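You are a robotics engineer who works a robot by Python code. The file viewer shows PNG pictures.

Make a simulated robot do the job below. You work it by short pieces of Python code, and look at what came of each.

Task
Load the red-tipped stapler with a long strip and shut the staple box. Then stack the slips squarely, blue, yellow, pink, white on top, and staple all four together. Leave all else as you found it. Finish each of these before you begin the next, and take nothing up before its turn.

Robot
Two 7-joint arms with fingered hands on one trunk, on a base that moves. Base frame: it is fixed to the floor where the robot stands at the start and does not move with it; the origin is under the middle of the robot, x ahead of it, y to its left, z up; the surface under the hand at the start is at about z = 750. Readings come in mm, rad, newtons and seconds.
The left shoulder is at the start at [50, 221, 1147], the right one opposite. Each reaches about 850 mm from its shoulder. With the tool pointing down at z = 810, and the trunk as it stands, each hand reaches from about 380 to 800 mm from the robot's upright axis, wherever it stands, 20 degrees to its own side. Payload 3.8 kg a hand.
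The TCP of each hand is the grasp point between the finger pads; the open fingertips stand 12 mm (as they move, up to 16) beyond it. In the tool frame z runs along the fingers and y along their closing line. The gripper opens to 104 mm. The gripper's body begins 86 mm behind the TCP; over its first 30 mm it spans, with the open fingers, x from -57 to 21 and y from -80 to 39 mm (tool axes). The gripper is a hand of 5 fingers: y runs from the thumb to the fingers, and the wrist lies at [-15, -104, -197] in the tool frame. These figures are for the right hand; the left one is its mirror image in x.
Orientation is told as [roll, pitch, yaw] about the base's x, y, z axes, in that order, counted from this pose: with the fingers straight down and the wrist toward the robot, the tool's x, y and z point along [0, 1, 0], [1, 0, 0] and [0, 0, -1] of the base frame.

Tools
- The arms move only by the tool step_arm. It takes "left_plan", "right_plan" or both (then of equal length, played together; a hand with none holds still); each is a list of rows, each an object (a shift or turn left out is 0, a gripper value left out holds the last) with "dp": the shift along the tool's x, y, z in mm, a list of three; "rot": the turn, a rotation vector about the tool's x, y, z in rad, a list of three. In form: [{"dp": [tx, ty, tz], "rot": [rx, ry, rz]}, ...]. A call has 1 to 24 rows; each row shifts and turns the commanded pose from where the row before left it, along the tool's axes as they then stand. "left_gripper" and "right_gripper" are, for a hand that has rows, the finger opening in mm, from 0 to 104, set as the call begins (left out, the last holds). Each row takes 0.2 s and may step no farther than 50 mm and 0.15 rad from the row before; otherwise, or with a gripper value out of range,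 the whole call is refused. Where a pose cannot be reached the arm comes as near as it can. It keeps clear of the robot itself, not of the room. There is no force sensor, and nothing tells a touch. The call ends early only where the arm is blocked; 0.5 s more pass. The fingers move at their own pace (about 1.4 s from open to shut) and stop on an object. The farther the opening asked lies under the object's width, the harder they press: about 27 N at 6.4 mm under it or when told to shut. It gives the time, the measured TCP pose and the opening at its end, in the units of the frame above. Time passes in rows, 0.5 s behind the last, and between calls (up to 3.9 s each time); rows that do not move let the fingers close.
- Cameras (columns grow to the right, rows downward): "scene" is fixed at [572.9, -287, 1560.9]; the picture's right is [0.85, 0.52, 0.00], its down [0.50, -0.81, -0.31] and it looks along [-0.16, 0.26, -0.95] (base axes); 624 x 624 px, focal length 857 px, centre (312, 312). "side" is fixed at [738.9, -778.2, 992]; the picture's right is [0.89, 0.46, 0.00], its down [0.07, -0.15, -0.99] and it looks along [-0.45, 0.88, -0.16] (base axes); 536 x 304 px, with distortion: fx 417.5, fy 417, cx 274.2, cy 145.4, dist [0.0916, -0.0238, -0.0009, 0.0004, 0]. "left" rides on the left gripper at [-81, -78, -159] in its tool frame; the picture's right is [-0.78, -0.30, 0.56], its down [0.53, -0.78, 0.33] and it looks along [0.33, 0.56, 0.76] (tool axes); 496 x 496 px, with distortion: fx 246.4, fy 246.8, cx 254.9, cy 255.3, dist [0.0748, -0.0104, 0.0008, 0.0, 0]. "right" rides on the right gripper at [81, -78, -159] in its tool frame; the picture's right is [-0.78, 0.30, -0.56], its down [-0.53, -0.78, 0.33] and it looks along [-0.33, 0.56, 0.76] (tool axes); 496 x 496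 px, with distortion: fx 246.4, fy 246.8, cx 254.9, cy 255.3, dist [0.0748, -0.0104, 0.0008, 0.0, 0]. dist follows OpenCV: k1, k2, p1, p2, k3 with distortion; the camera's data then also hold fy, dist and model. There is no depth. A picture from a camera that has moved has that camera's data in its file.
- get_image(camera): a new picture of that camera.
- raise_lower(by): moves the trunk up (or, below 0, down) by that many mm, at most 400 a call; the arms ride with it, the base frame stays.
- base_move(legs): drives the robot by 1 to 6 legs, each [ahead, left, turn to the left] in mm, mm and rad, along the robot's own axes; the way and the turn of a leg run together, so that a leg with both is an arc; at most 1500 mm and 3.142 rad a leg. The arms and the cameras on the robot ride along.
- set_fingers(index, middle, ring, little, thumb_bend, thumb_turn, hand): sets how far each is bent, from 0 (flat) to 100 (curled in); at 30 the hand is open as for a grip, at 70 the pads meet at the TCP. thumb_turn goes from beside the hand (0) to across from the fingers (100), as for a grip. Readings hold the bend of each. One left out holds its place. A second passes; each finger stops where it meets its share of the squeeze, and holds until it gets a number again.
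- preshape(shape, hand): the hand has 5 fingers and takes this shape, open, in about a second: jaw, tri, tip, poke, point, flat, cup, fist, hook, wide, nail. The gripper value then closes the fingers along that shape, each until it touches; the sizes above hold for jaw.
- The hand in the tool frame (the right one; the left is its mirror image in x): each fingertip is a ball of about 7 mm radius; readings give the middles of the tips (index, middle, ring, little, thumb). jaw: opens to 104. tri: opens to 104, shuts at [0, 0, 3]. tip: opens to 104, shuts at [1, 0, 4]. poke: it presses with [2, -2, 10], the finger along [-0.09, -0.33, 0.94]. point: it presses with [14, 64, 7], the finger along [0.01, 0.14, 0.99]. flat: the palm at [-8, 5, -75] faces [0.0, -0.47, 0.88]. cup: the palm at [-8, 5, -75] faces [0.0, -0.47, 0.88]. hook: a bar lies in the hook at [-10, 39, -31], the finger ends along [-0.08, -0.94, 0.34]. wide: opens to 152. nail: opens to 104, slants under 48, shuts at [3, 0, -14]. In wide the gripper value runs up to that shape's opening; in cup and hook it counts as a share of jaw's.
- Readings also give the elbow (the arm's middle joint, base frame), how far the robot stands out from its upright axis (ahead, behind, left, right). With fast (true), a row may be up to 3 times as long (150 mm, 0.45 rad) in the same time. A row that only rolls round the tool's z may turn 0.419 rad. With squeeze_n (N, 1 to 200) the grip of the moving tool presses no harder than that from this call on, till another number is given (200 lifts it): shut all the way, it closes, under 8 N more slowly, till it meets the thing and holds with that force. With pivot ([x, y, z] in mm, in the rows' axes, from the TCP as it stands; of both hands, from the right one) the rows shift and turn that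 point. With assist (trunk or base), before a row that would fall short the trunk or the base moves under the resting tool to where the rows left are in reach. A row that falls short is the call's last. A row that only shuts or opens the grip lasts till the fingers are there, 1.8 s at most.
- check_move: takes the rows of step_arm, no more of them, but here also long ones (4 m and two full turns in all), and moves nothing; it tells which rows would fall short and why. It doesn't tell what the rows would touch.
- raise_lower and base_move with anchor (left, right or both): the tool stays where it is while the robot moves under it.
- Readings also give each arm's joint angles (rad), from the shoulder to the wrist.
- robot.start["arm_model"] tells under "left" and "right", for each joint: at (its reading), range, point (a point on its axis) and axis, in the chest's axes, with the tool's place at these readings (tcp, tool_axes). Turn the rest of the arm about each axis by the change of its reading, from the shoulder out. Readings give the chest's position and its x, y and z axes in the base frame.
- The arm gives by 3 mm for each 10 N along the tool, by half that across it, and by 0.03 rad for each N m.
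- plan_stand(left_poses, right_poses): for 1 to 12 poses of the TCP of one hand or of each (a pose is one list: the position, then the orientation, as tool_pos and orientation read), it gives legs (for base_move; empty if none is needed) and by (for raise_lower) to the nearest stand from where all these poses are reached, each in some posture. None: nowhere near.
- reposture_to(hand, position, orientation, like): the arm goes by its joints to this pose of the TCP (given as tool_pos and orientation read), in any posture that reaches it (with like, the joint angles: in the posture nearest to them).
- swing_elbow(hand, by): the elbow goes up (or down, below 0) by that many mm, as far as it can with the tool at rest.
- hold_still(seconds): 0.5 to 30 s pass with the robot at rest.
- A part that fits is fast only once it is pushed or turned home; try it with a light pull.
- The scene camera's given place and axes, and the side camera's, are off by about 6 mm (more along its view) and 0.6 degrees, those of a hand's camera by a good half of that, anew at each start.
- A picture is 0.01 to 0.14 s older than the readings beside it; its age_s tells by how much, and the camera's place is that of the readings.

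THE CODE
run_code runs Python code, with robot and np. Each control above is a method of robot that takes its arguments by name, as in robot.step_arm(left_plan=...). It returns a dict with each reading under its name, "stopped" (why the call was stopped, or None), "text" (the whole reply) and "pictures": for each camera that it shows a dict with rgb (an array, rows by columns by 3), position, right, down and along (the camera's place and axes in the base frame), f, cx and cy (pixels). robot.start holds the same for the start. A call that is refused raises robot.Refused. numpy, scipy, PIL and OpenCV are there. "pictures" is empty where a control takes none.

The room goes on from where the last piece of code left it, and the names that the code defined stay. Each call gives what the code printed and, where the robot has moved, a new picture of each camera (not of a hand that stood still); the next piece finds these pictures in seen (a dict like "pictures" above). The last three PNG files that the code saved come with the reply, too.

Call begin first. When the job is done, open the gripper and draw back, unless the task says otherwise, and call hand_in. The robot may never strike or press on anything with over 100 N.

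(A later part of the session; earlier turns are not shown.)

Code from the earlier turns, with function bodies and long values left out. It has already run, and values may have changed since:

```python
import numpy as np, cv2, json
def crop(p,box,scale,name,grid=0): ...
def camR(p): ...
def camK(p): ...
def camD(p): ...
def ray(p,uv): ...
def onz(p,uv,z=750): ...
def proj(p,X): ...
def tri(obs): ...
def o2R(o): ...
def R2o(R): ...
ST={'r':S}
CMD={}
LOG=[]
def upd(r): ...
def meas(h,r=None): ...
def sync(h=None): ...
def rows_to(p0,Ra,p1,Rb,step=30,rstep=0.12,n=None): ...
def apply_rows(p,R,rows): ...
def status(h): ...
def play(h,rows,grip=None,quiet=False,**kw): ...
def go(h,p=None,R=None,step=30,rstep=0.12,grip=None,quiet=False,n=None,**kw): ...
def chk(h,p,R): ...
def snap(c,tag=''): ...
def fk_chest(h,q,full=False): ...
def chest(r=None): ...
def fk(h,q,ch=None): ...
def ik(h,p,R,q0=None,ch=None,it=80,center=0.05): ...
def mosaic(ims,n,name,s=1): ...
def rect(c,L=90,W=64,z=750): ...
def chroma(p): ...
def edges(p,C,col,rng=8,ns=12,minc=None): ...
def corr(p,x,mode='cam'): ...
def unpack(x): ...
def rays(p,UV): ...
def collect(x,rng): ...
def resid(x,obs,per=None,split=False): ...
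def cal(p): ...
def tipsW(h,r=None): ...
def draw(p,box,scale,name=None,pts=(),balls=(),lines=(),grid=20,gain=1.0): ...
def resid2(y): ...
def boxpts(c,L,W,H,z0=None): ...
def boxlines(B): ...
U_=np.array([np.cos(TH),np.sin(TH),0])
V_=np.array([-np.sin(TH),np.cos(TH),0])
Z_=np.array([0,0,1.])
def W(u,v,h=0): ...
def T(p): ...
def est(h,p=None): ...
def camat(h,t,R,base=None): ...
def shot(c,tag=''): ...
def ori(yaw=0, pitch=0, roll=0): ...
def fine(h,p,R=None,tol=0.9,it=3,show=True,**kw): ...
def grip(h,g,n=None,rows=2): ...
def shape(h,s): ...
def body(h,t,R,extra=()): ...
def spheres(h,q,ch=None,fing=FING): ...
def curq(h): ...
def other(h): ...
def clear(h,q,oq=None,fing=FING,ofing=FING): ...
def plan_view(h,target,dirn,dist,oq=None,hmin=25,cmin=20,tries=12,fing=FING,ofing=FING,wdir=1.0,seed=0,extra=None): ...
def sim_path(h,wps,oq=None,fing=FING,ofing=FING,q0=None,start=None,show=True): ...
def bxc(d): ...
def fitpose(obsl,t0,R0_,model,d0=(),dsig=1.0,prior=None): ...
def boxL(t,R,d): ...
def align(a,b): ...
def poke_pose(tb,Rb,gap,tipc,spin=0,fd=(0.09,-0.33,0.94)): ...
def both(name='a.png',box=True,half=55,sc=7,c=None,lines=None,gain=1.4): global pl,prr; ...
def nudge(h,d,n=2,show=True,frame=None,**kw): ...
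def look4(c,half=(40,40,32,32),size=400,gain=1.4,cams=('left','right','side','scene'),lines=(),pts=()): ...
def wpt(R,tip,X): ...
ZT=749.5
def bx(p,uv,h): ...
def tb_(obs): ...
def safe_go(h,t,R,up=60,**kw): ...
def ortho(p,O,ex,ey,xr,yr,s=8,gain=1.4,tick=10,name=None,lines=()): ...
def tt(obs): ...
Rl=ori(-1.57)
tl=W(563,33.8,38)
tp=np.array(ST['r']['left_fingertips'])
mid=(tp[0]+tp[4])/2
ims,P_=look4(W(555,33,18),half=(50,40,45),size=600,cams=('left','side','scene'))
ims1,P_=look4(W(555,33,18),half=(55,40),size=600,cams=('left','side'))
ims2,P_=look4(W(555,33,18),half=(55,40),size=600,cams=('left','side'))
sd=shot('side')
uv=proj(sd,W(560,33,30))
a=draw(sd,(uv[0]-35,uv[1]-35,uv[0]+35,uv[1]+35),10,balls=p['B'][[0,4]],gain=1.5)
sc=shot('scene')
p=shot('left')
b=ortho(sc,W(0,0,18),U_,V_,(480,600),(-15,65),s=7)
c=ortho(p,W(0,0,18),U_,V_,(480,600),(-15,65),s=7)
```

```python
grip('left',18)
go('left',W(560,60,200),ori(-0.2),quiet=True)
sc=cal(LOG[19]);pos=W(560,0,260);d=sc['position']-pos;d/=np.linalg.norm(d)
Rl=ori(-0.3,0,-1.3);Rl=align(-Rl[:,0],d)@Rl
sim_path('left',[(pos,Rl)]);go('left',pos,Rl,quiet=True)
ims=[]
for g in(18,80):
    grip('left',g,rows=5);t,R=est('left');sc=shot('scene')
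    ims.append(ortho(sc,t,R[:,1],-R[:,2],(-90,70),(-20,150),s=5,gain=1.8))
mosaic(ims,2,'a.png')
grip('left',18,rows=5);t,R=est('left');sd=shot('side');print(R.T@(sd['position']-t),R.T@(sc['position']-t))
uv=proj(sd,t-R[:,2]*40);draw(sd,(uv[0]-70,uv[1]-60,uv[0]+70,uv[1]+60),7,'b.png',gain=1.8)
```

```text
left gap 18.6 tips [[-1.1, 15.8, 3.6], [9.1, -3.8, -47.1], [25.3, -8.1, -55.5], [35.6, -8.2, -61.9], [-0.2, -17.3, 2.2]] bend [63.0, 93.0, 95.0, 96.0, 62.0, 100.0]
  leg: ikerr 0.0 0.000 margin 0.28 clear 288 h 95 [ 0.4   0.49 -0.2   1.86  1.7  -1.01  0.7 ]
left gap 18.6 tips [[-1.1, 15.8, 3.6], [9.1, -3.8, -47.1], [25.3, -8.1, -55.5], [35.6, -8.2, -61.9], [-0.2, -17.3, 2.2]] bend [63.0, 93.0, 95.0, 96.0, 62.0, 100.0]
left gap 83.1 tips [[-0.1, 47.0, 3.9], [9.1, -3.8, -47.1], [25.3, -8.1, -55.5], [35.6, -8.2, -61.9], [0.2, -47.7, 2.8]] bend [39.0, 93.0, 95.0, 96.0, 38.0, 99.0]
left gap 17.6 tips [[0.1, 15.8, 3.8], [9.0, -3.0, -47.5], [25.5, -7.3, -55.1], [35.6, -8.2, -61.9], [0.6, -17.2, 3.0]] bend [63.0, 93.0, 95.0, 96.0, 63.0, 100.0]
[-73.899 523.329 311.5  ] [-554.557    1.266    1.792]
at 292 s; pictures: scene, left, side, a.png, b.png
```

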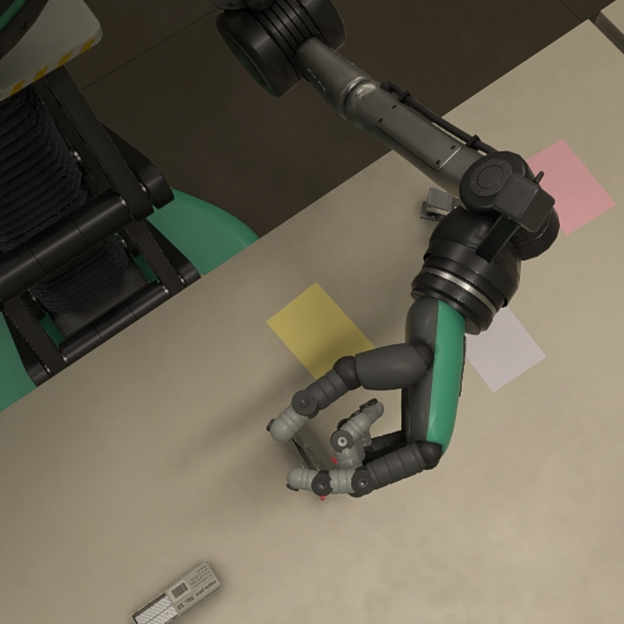

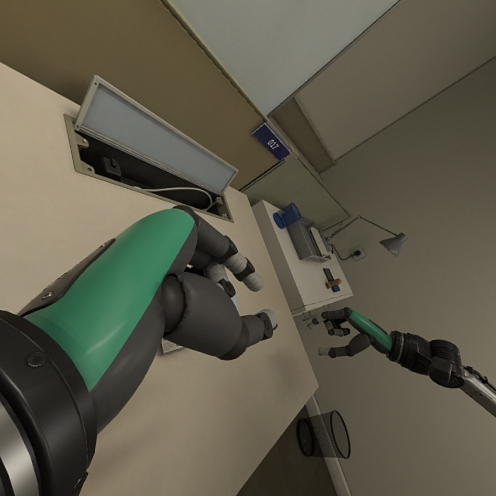

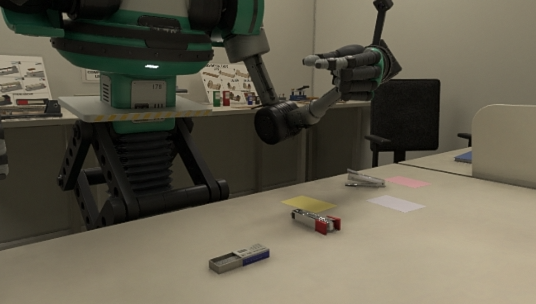

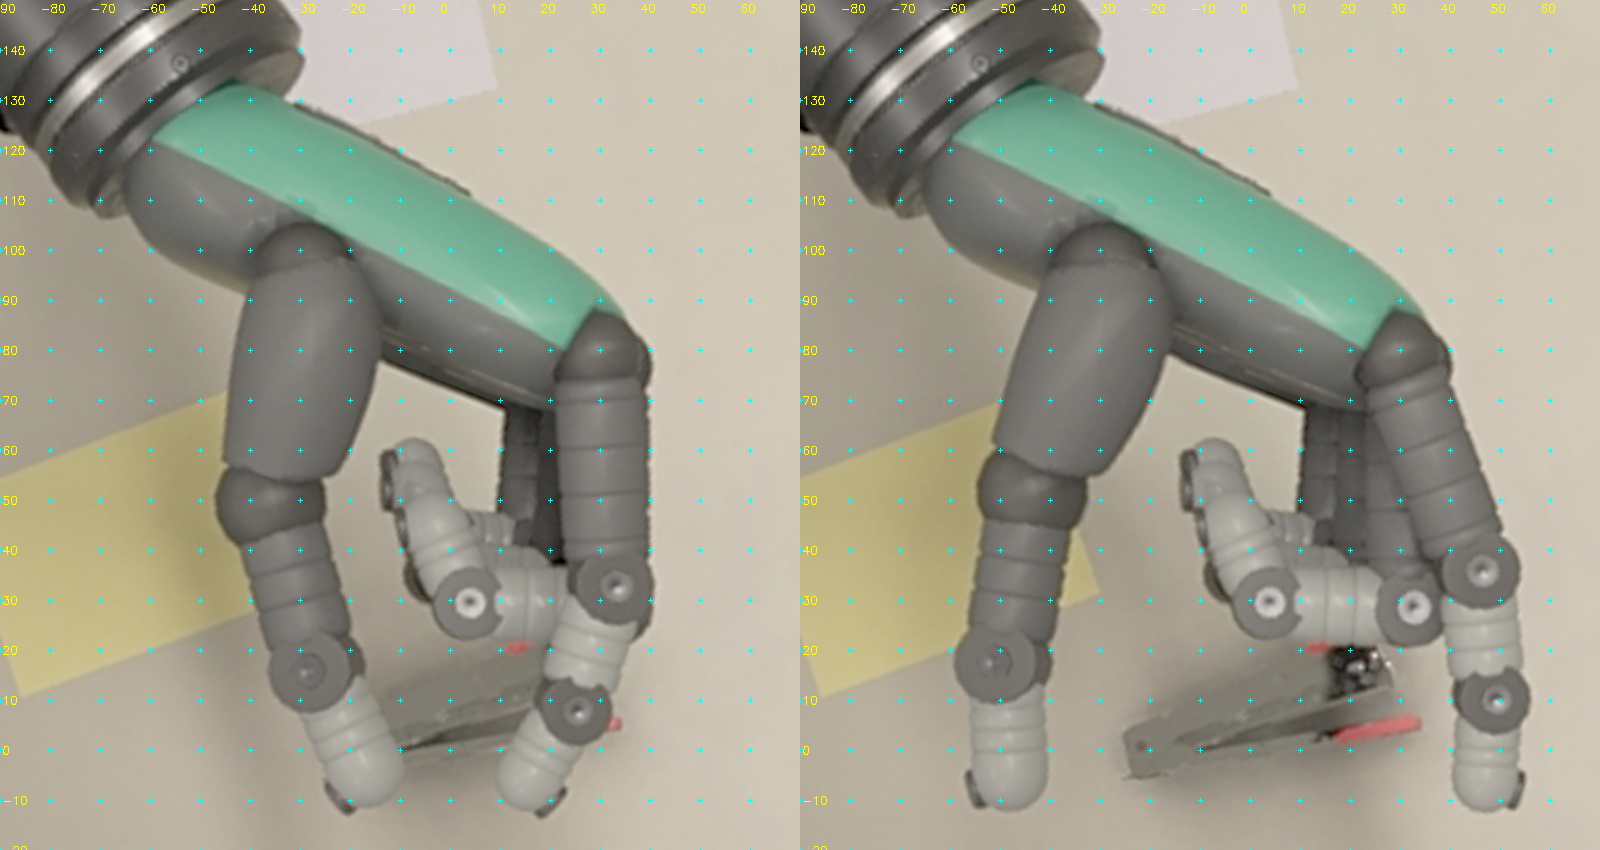

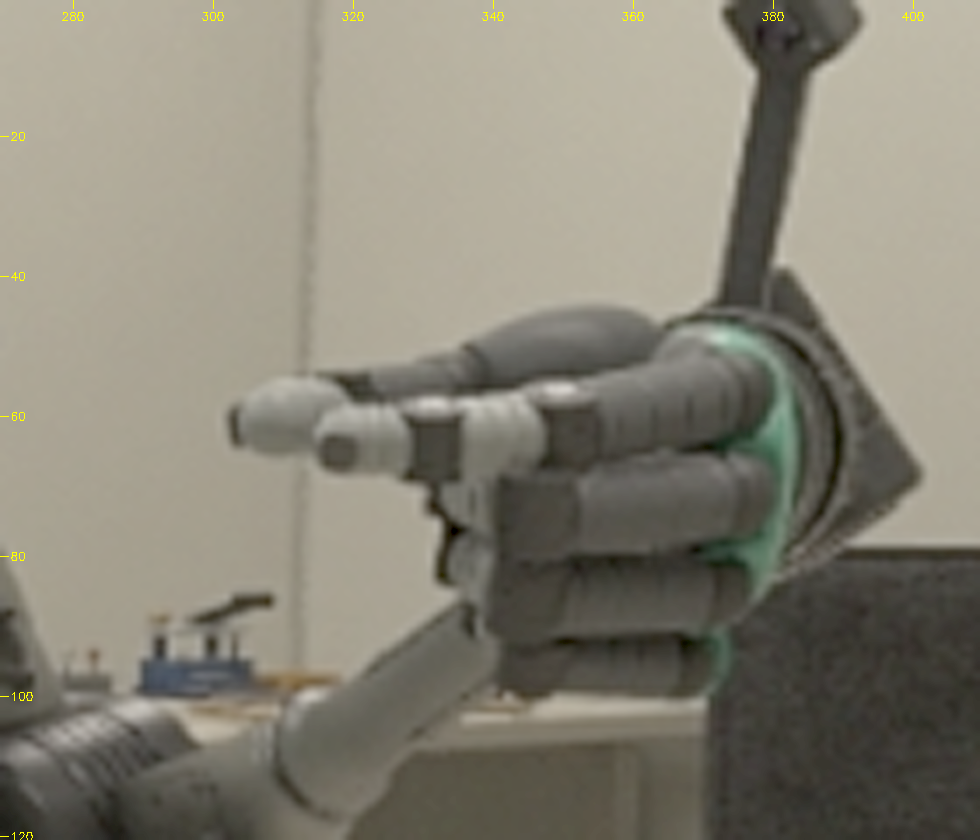

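```python
def seg(a,b,ra,rb,n):
    a=np.array(a,float);b=np.array(b,float);return [np.r_[a+(b-a)*s,ra+(rb-ra)*s] for s in np.linspace(0,1,n)]
def fing_tip(g=18):
    s=(g-18)/62;L=lambda a,b:np.array(a,float)+(np.array(b,float)-a)*s
    pip,dip,tp=L((5,33,-33),(5,46.5,-36)),L((2,25,-8),(2,49,-10)),L((0,16,4),(0,47,4))
    mc,ip,tt_=L((5,-36,-50),(5,-47,-52)),L((2,-28,-16),(2,-51,-17.5)),L((0,-17,3),(0,-48,3))
    F=seg((12,30,-78),pip,9.5,9,5)+seg(pip,dip,9,8,3)[1:]+seg(dip,tp,8,6.6,3)[1:]+[np.r_[tp+L((0,2.5,6),(0,4.5,5)),3.5]]
    F+=seg((8,-29,-90),mc,15,11,4)+seg(mc,ip,11,9.5,4)[1:]+seg(ip,tt_,9.5,7.6,3)[1:]+[np.r_[tt_+L((0,-3,6),(0,-5.5,5)),3.5]]
    for m,p_,d,t in [((-9,32,-76),(-11,33,-28.5),(-10,4,-30),(-9,-3.5,-47)),((-28,26,-77),(-28,27,-33),(-26,-1,-36),(-25,-7,-55)),((-47,17,-80),(-45,17,-44),(-40,-3,-46),(-36,-8,-62))]:
        F+=seg(m,p_,9.5,9,4)+seg(p_,d,9,8.5,3)[1:]+seg(d,t,8,7,2)[1:]
    return np.array(F)
BODY=np.array([[-15,-104,-197,48],[-15,-80,-172,42],[-15,-62,-145,38]]+[[x_,y_,z_,r_] for x_ in(2,-18,-38) for y_,z_,r_ in((-45,-115,22),(-20,-103,21),(0,-94,19),(18,-85,16))]+[[85,-85,-169,23],[60,-78,-162,10],[40,-72,-155,10]],float)
FING=fing_tip(18)
def cl_world(h,t,R,g,obs=None):
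    c,r=body(h,t,R,fing_tip(g));return (c[:,2]-r-ZT)
yaw=-0.079
Ra=ori(yaw,0,-0.6);Rb2=ori(yaw,0,0.93);M0=np.array([0,-0.4,3.5]);PM=W(531,28.8,9.6)
ta=PM-Ra@M0
print(np.sort(cl_world('left',ta,Ra,90))[:6].round(1),np.sort(cl_world('left',PM-Rb2@M0,Rb2,80))[:6].round(1))
go('left',W(540,60,120),ori(yaw,0,-0.6),quiet=True);grip('left',100,200,rows=4)
F=fing_tip(100)
sim_path('left',[(ta+Z_*50,Ra),(ta,Ra),(ta+Z_*50,Ra),(PM+Z_*50-Rb2@M0,Rb2),(PM-Rb2@M0,Rb2)],fing=F)
go('left',ta+Z_*50,Ra,quiet=True);fine('left',ta+Z_*18,Ra,step=10,it=2,tol=1.2)
ims,P_=look4(W(531,28,12),half=(85,50,70),size=600,cams=('left','side','scene'));mosaic(ims,3,'a.png');print([T(b) for b in P_['left']['B'][[0,4]]])
```

```text
[ 1.7  2.4  2.5  2.6  8.4 10.6] [2.3 2.7 2.8 3.4 5.4 6.7]
left gap 95.1 tips [[-0.1, 52.0, 4.0], [9.0, -3.0, -47.5], [25.5, -7.3, -55.1], [35.6, -8.2, -61.9], [-0.2, -58.2, 1.6]] bend [34.0, 93.0, 95.0, 96.0, 33.0, 98.0]
  leg: ikerr 0.0 0.000 margin 0.40 clear 358 h 52 [ 0.16  0.52 -0.32  2.07  0.7  -1.04  0.63]
  leg: ikerr 0.0 0.000 margin 0.49 clear 364 h 2 [ 0.14  0.54 -0.38  1.96  0.7  -0.89  0.59]
  leg: ikerr 0.0 0.000 margin 0.44 clear 358 h 27 [ 0.19  0.6  -0.38  2.07  0.72 -0.99  0.7 ]
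  leg: ikerr 3.2 0.015 margin 0.03 clear 187 h 50 [ 0.72  0.14 -1.19  1.66 -0.51 -1.98  0.46]
  leg: ikerr 0.0 0.000 margin 0.08 clear 202 h 2 [ 0.59  0.1  -1.13  1.54 -0.63 -1.85  0.48]
left at [531.555  31.098  30.668] err [0.    0.36  0.179] 0.005 k 1 gap 95.1 q [ 0.11  0.45 -0.29  2.01  0.69 -1.    0.52]
[array([583.211,  24.68 ,  27.43 ]), array([473.449,  34.579,  29.472])]
at 303 s; pictures: scene, left, side, a.png
```

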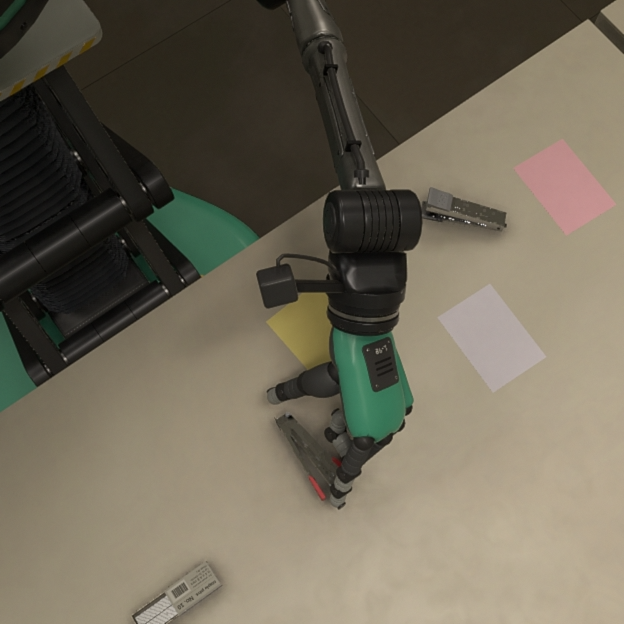

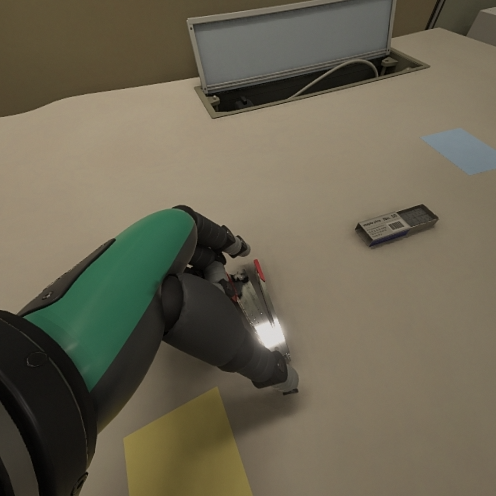

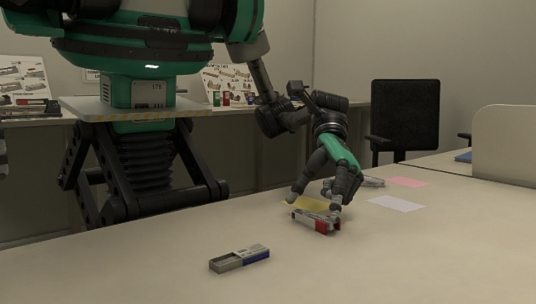

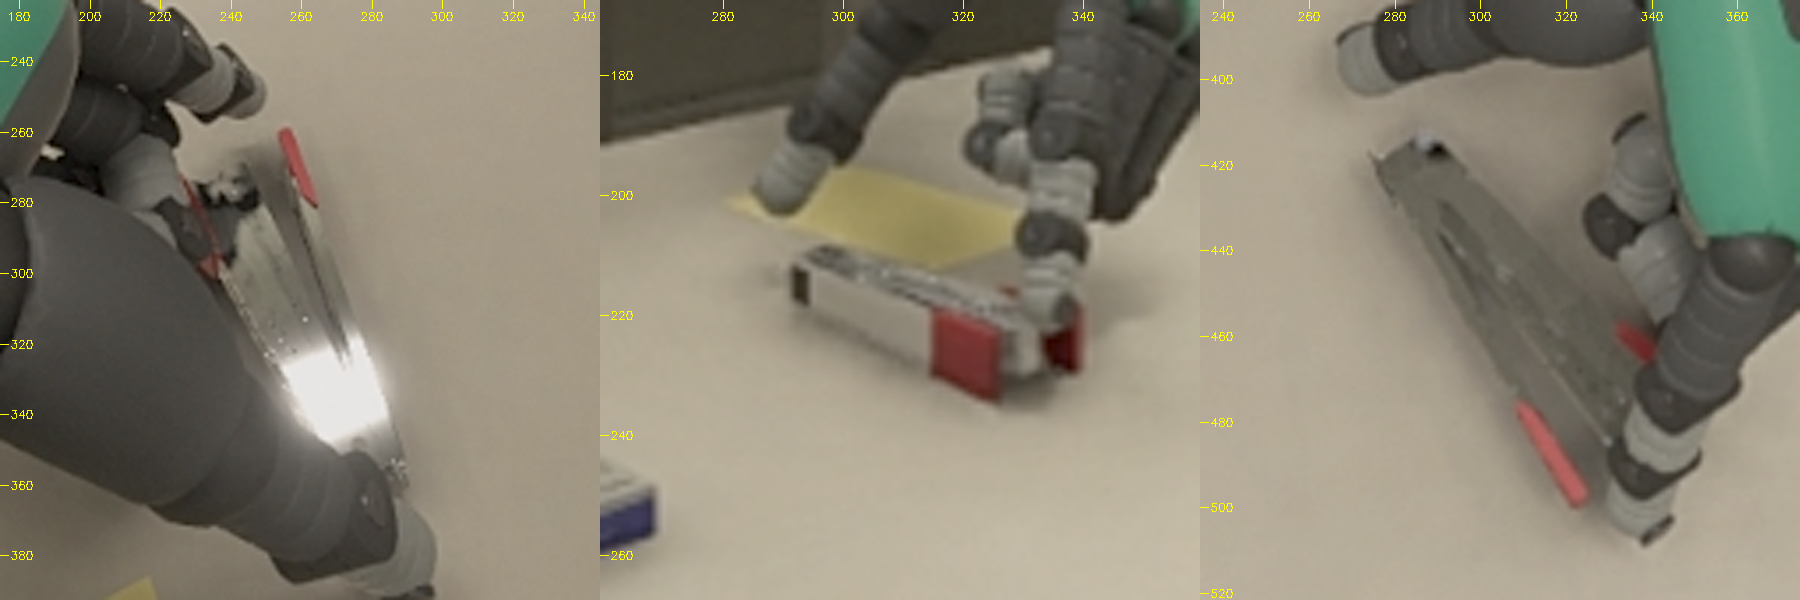

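```python
Ra=ori(yaw,0,-0.52);ta=PM-Ra@M0+U_*1.5
Rf=ori(-1.57+0.016,0,0.93);PF=W(615,20,9.7);tf=PF-Rf@M0
q,res=sim_path('left',[(ta,Ra),(ta+Z_*50,Ra),(tf+Z_*50,Rf),(tf,Rf)],fing=fing_tip(80))
fine('left',ta+Z_*10,Ra,step=8,it=1,tol=1.2)
fine('left',ta,Ra,step=4,it=2,tol=1.0)
p=shot('left');print([T(b) for b in p['B'][[0,4]]])
ims1,P_=look4(W(531,28,12),half=(85,50,70),size=500,cams=('left','side','scene'))
grip('left',60,10,rows=5)
p=shot('left');print([T(b) for b in p['B'][[0,4]]])
go('left',CMD['left'][0]+Z_*20,step=5)
ims2,P_=look4(W(531,28,30),half=(85,50,70),size=500,cams=('left','side','scene'));mosaic(ims1+ims2,3,'a.png')
```

```text
leg: ikerr 0.0 0.000 margin 0.52 clear 356 h 1 [ 0.14  0.48 -0.37  1.98  0.59 -0.98  0.58]
  leg: ikerr 0.0 0.000 margin 0.42 clear 343 h 26 [ 0.21  0.54 -0.38  2.09  0.62 -1.09  0.69]
  leg: ikerr 0.0 0.000 margin 0.43 clear 330 h 36 [ 0.74  0.84 -1.08  1.92  0.5  -0.48 -0.68]
  leg: ikerr 0.0 0.000 margin 0.65 clear 356 h 2 [ 0.66  0.78 -1.08  1.8   0.44 -0.38 -0.71]
left at [532.38   29.204  23.508] err [-0.656 -1.298  0.871] 0.007 k 1 gap 95.1 q [ 0.12  0.43 -0.33  2.01  0.58 -1.03  0.55]
left at [532.683  31.135  12.722] err [-0.353  0.633  0.084] 0.008 k 2 gap 95.1 q [ 0.12  0.43 -0.34  1.99  0.57 -1.01  0.54]
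[array([584.356,  25.004,   9.217]), array([474.586,  34.757,  11.5  ])]
left gap 82.3 tips [[0.3, 44.1, 4.7], [9.0, -2.2, -58.9], [24.8, -4.8, -65.2], [36.8, -5.6, -70.0], [0.3, -44.4, 3.9]] bend [40.0, 100.0, 100.0, 100.0, 39.0, 99.0]
[array([576.62 ,  25.721,   8.54 ]), array([488.427,  33.084,   9.331])]
left t 310.1 pos [ 505.7 -175.2  781.6] ori [-0.512  0.002 -0.472] err [ 1.7    0.988 -0.537] [ 0.008 -0.002  0.   ] gap 82.3 q [ 0.14  0.44 -0.32  2.03  0.57 -1.07  0.56] stop None
at 310 s; pictures: scene, left, side, a.png
```

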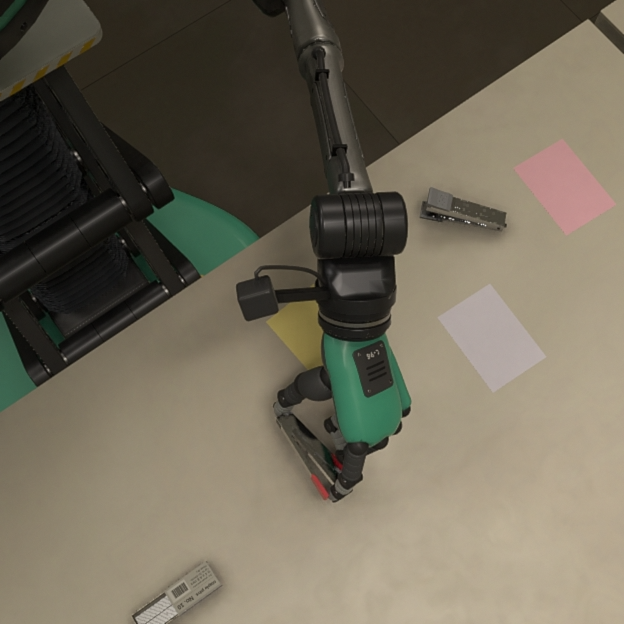

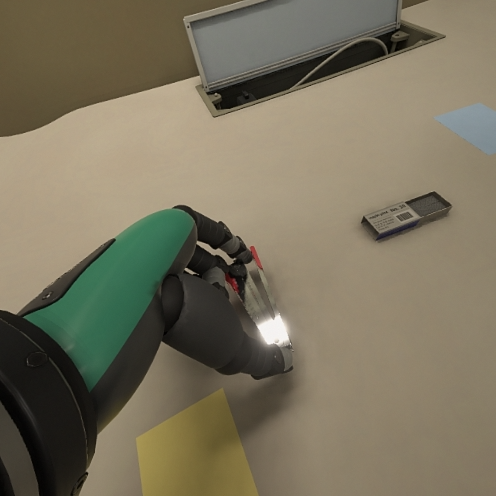

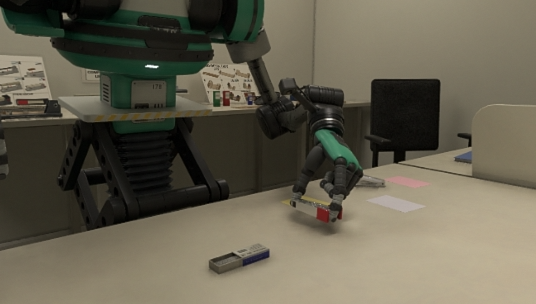

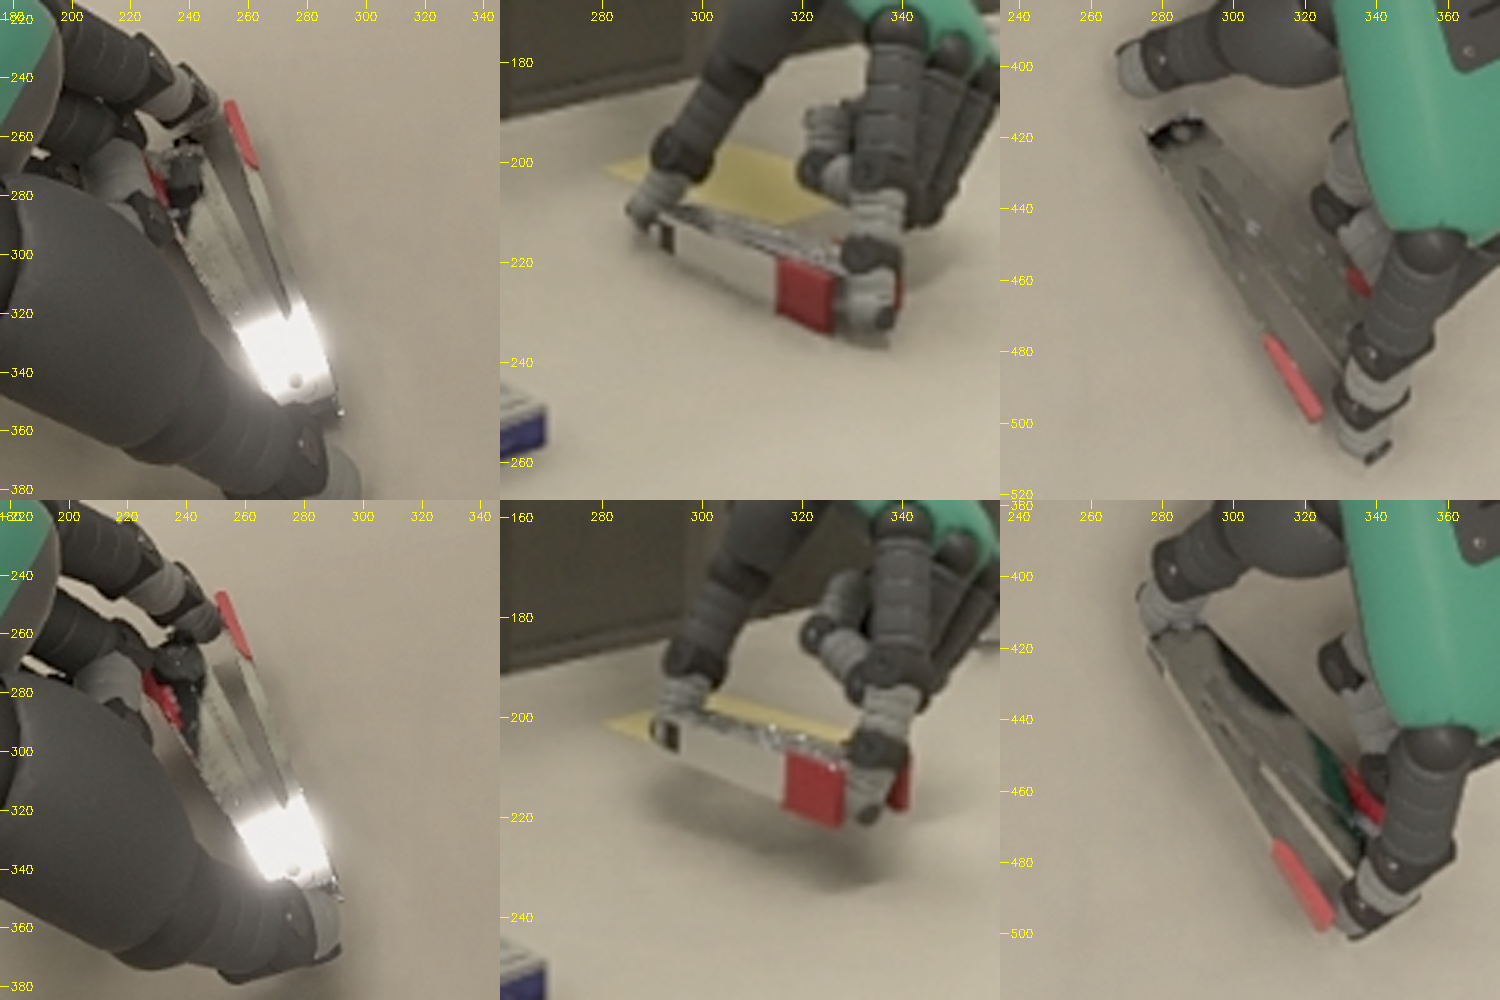

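```python
go('left',CMD['left'][0]+Z_*35,step=10,quiet=True)
go('left',tf+Z_*55,Rf,step=15,rstep=0.08)
fine('left',tf+Z_*15,Rf,step=8,it=1,tol=1.5)
ims,P_=look4(PF+Z_*18,half=(85,45,70),size=620,cams=('left','side','scene'));mosaic(ims,3,'a.png');print([T(b) for b in P_['left']['B'][[0,4]]])
```

```text
left t 317.2 pos [ 574.1 -217.3  815.9] ori [ 0.928  0.003 -1.945] err [ 1.182 -0.649 -0.392] [0.004 0.001 0.002] gap 80.3 q [ 0.65  0.8  -0.96  1.93  0.57 -0.53 -0.81] stop None
left at [613.036  19.342  26.113] err [ 0.835 -0.211 -0.679] 0.005 k 0 gap 80.2 q [ 0.61  0.76 -0.98  1.84  0.52 -0.44 -0.83]
[array([617.752, -24.673,  23.386]), array([615.005,  64.895,  22.795])]
at 319 s; pictures: scene, left, side, a.png
```

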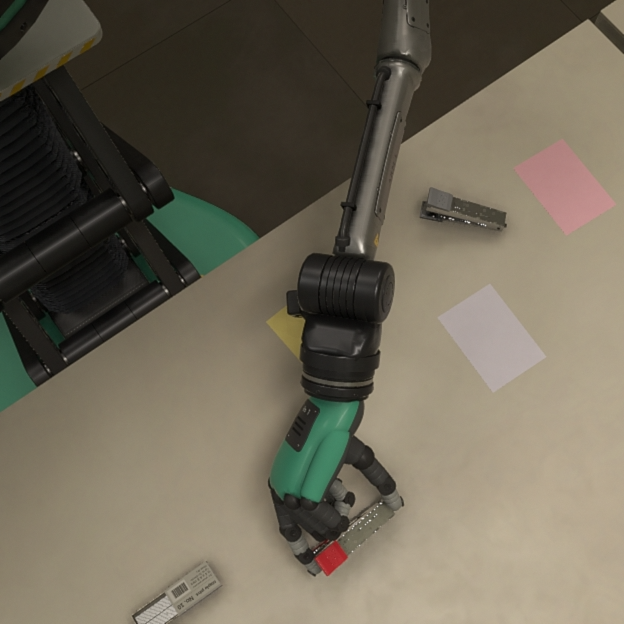

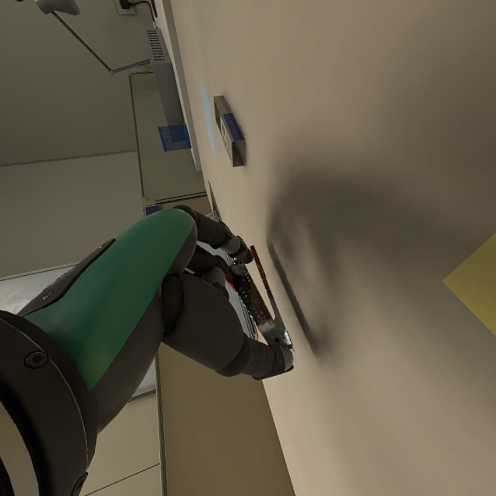

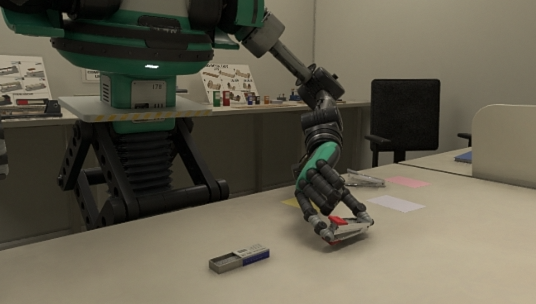

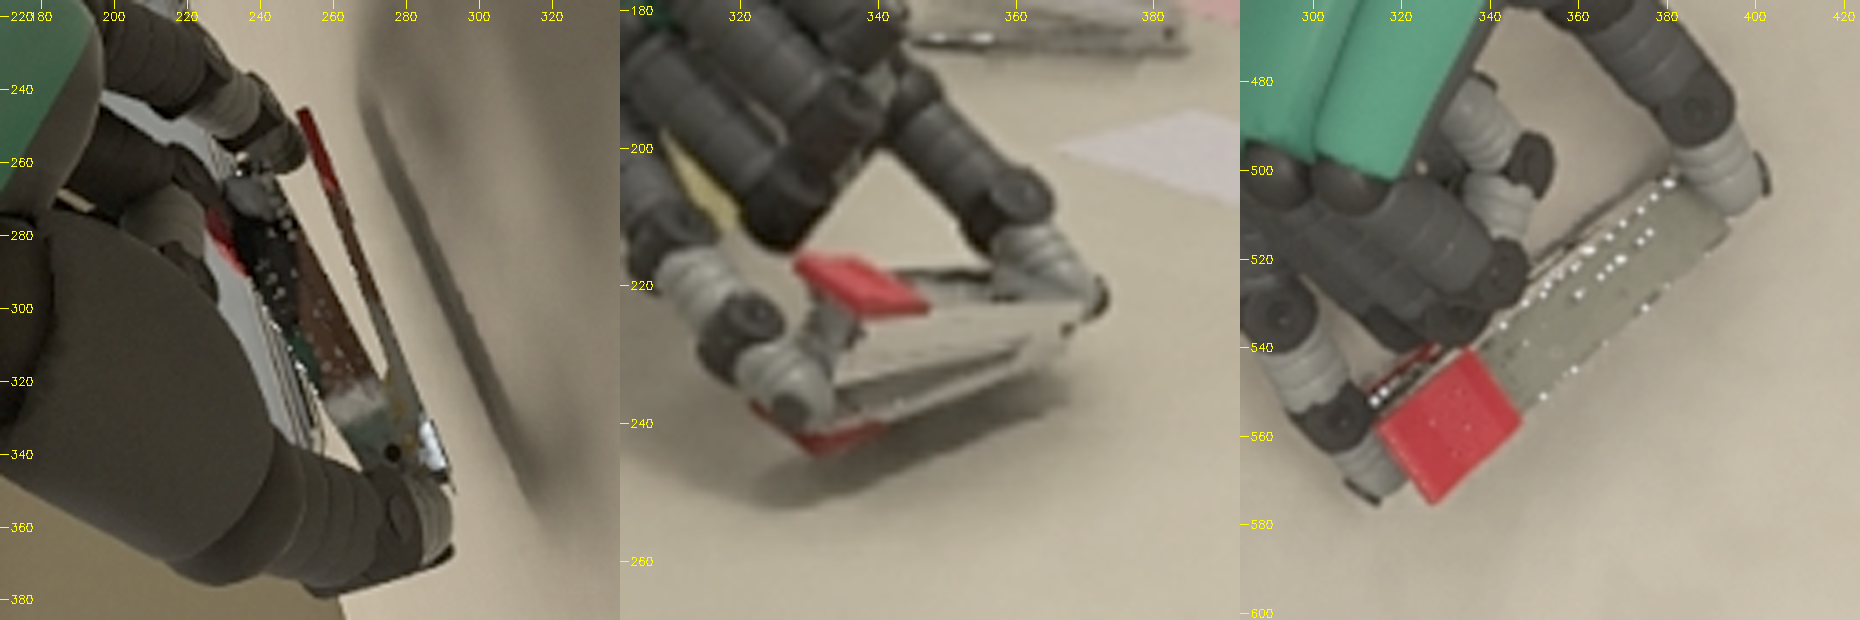

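```python
nudge('left',-Z_*12.5,n=6)
ims1,P_=look4(PF+Z_*8,half=(85,45,70),size=500,cams=('left','side','scene'));print([T(b) for b in P_['left']['B'][[0,4]]])
grip('left',100,5,rows=8)
ims2,P_=look4(PF+Z_*8,half=(85,45,70),size=500,cams=('left','side','scene'));mosaic(ims1+ims2,3,'a.png');print([T(b) for b in P_['left']['B'][[0,4]]])
```

```text
cmd [  0.    0.  -12.5] est [ -2.1  -0.3 -10.9] fk [ -1.8  -0.5 -10.4] q [ 0.592  0.752 -0.986  1.819  0.508 -0.419 -0.833] chest [55.5, -75.7, 1155.2]
[array([615.742, -24.983,  12.463]), array([612.921,  64.582,  11.869])]
left gap 97.2 tips [[-0.2, 57.8, 3.3], [8.5, -4.2, -47.0], [24.9, -7.0, -55.1], [36.8, -7.8, -62.1], [-0.1, -56.8, 1.7]] bend [31.0, 93.0, 95.0, 97.0, 33.0, 97.0]
[array([614.577, -38.762,  12.447]), array([611.232,  75.792,  13.806])]
at 323 s; pictures: scene, left, side, a.png
```

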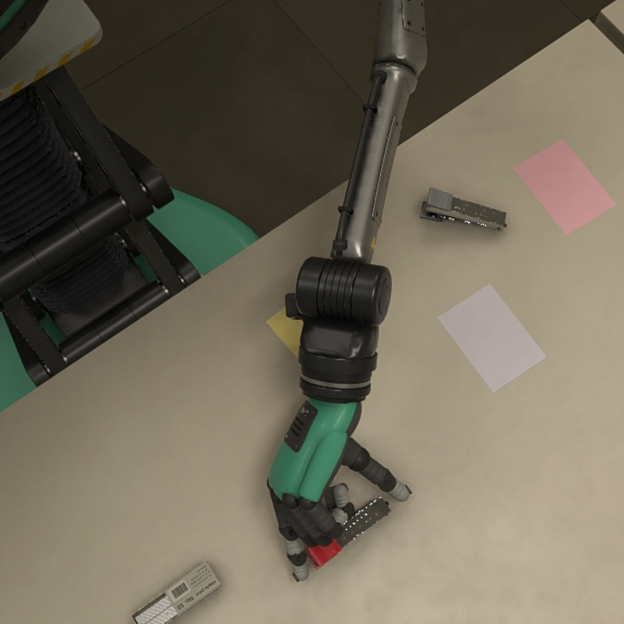

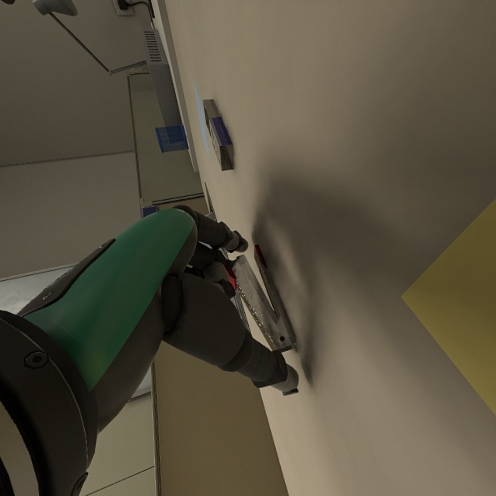

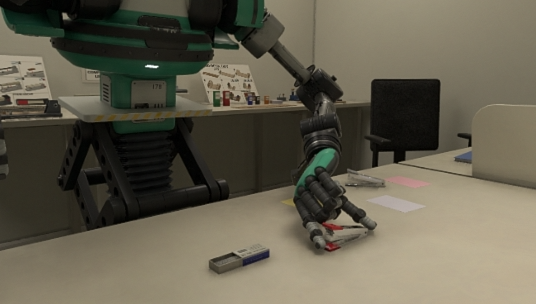

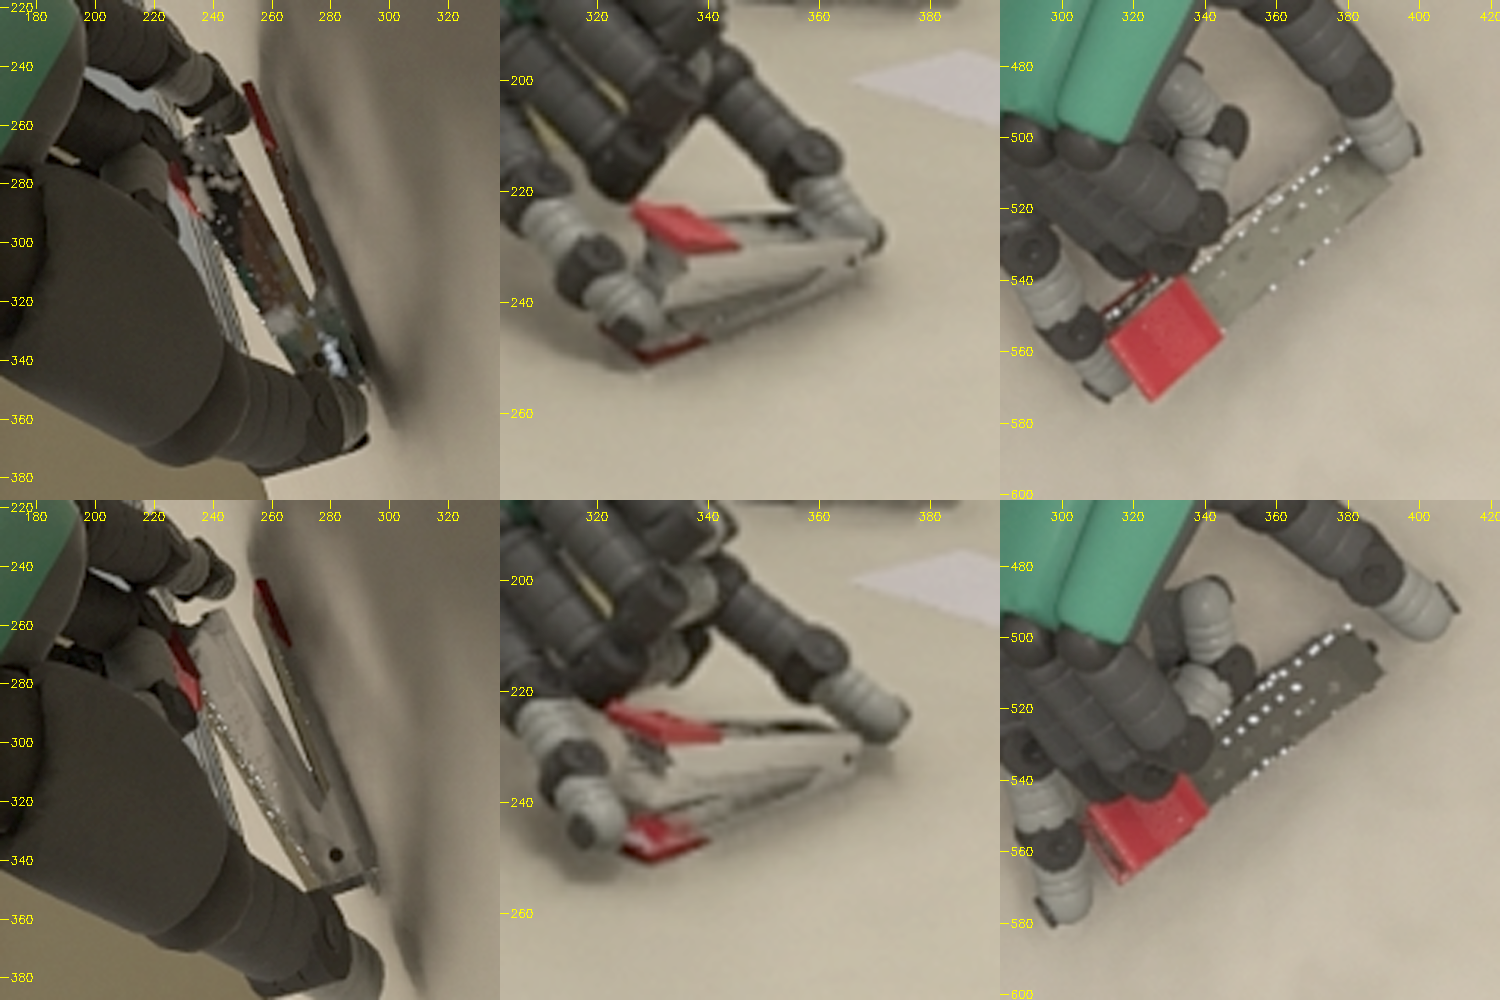

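```python
go('left',CMD['left'][0]+Z_*30-U_*20,step=8,quiet=True)
go('left',CMD['left'][0]+Z_*40-U_*10,step=15,quiet=True)
go('left',W(600,130,70),ori(-0.2,0,-0.3),quiet=True);grip('left',34,200,rows=3)
go('right',W(600,-130,90),ori(0.1,0,0.3),quiet=True)
ims,P_=look4(PF+Z_*15,half=(65,65,40,60),size=650);mosaic(ims,2,'a.png')
```

```text
left gap 33.8 tips [[0.3, 24.2, 4.1], [8.5, -4.2, -47.0], [24.9, -7.0, -55.1], [37.0, -8.0, -61.7], [0.4, -24.0, 3.6]] bend [57.0, 93.0, 95.0, 96.0, 58.0, 100.0]
at 333 s; pictures: scene, right, left, side, a.png
```

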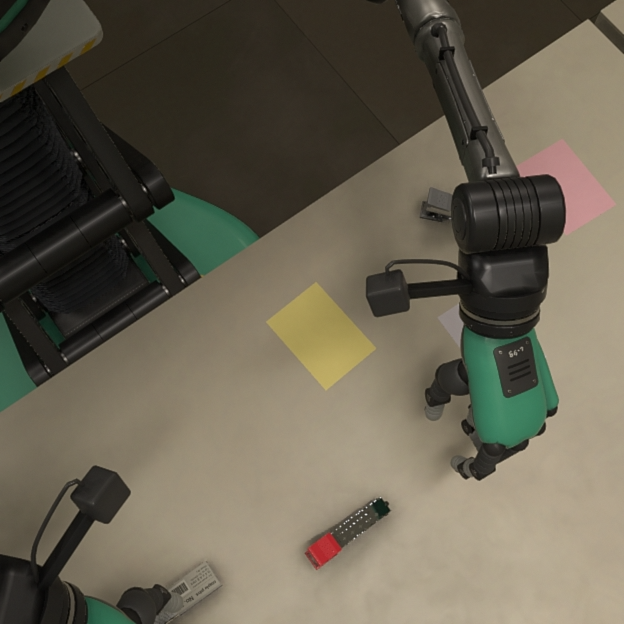

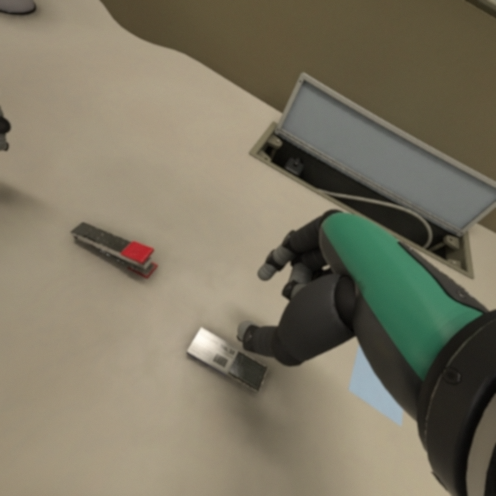

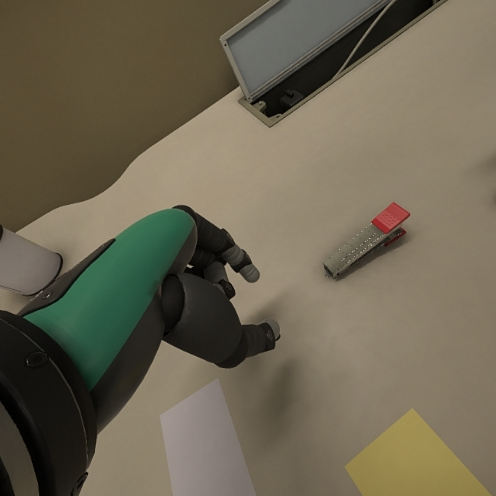

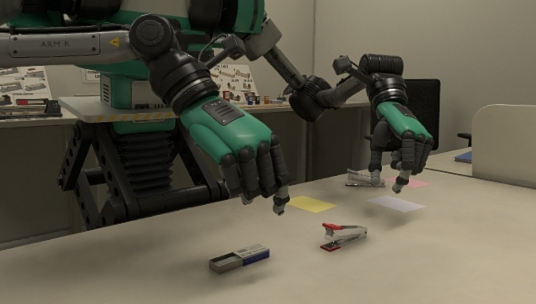

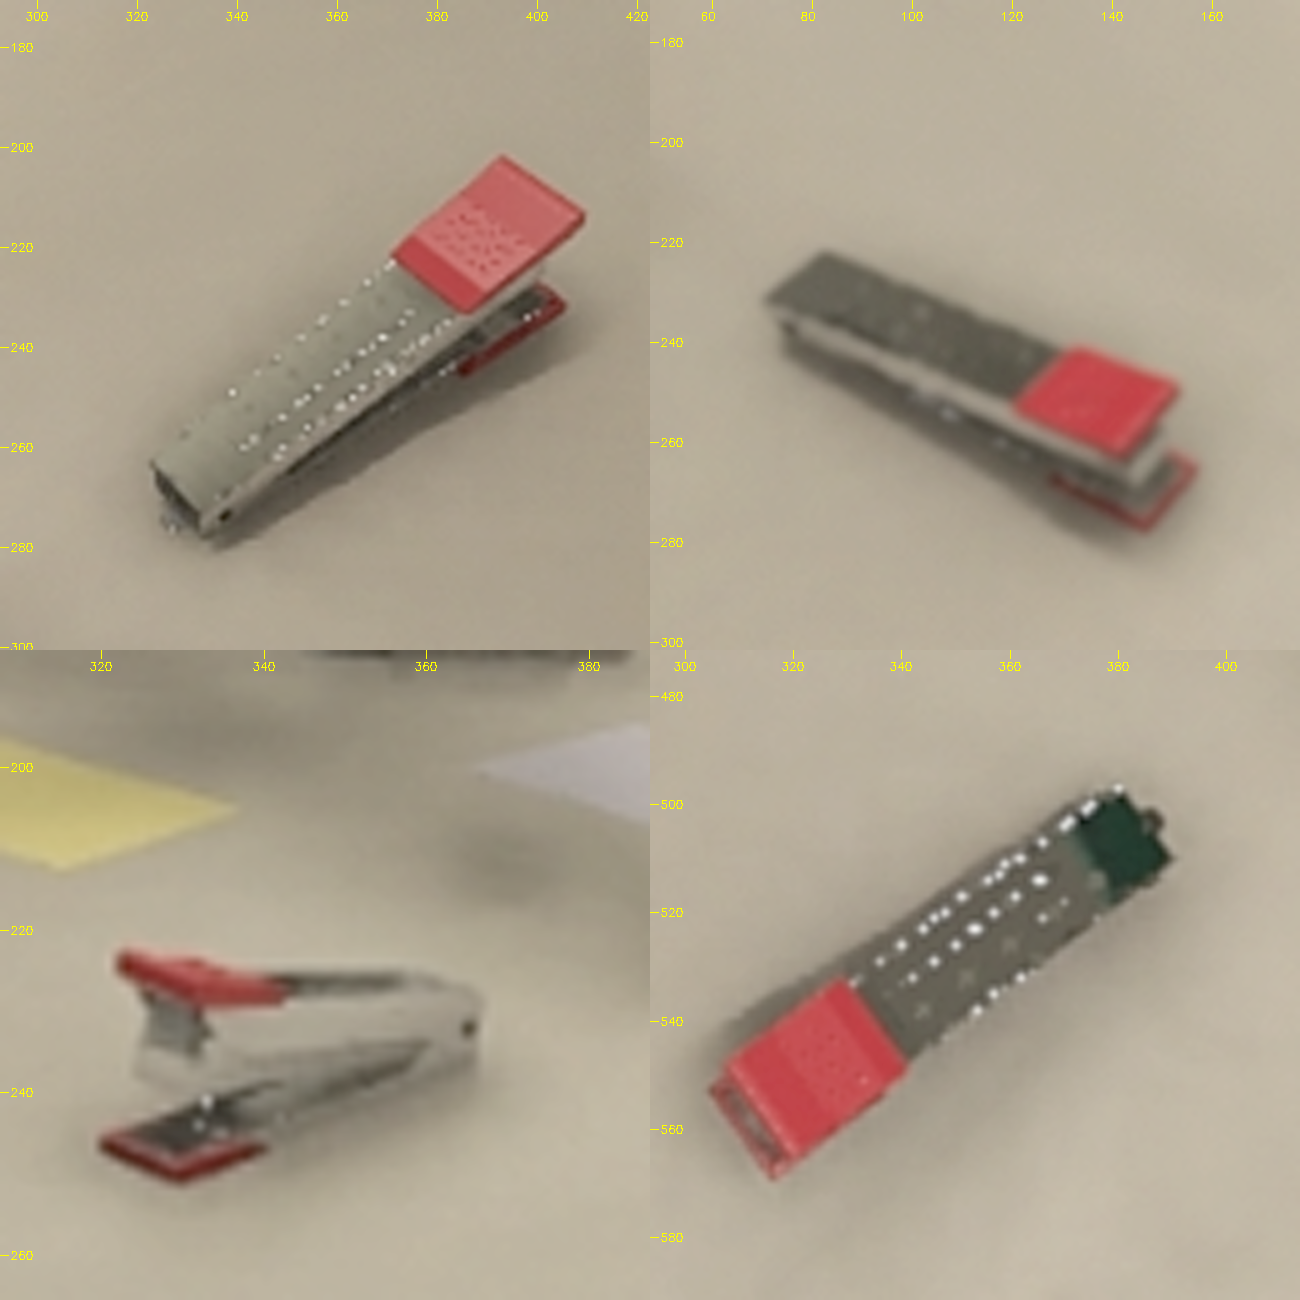

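```python
L_,R_,S_,C_=[P_[c] for c in('left','right','side','scene')]
for nm,ob in [('pad front near',[(L_,(409.5,213)),(R_,(141.5,261.5)),(C_,(307.5,548)),(S_,(322,223))]),('pad front far',[(L_,(393,201.5)),(R_,(153.5,248)),(C_,(319.5,565.5))]),
 ('pad rear near',[(L_,(386,232.5)),(R_,(120,253)),(C_,(329,532))]),('pad rear far',[(L_,(371,221.5)),(R_,(132,241)),(C_,(341.3,549)),(S_,(342.5,228))]),
 ('base front near',[(L_,(406,231.5)),(R_,(147,277)),(C_,(304.5,552.5)),(S_,(319.7,246))]),('base front far',[(R_,(157,265)),(C_,(316.3,569.5)),(S_,(329.7,249.5))]),
 ('rear top near',[(L_,(332.5,274)),(R_,(70.5,231.5)),(C_,(380.5,497.5))]),('rear top far',[(L_,(322.7,263)),(R_,(82.5,221.5)),(C_,(390,510))]),('hinge near',[(L_,(337.7,273.5)),(R_,(75.7,237.5))])]:
    print(nm,tt(ob))
```

```text
pad front near (array([602. , -21.1,  35.2]), [0.6, 0.1, 0.4, 0.3])
pad front far (array([620.1, -21.4,  35.1]), [0.4, 0.3, 0.3])
pad rear near (array([601.9,   2.2,  28.2]), [0.6, 0.3, 0.4])
pad rear far (array([619.6,   2.4,  27.5]), [0.6, 0.3, 0.7, 0.3])
base front near (array([602.1, -24.8,   2.2]), [0.9, 0.3, 0.5, 0.4])
base front far (array([620.2, -24.7,   2.9]), [1.0, 0.7, 0.9])
rear top near (array([604.1,  59.6,  11.6]), [0.8, 0.7, 0.9])
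rear top far (array([618.6,  59.5,  12.7]), [0.5, 0.5, 0.4])
hinge near (array([602.3,  54.6,   7.9]), [0.1, 0.1])
at 333 s; pictures: none, as the robot has not moved
```

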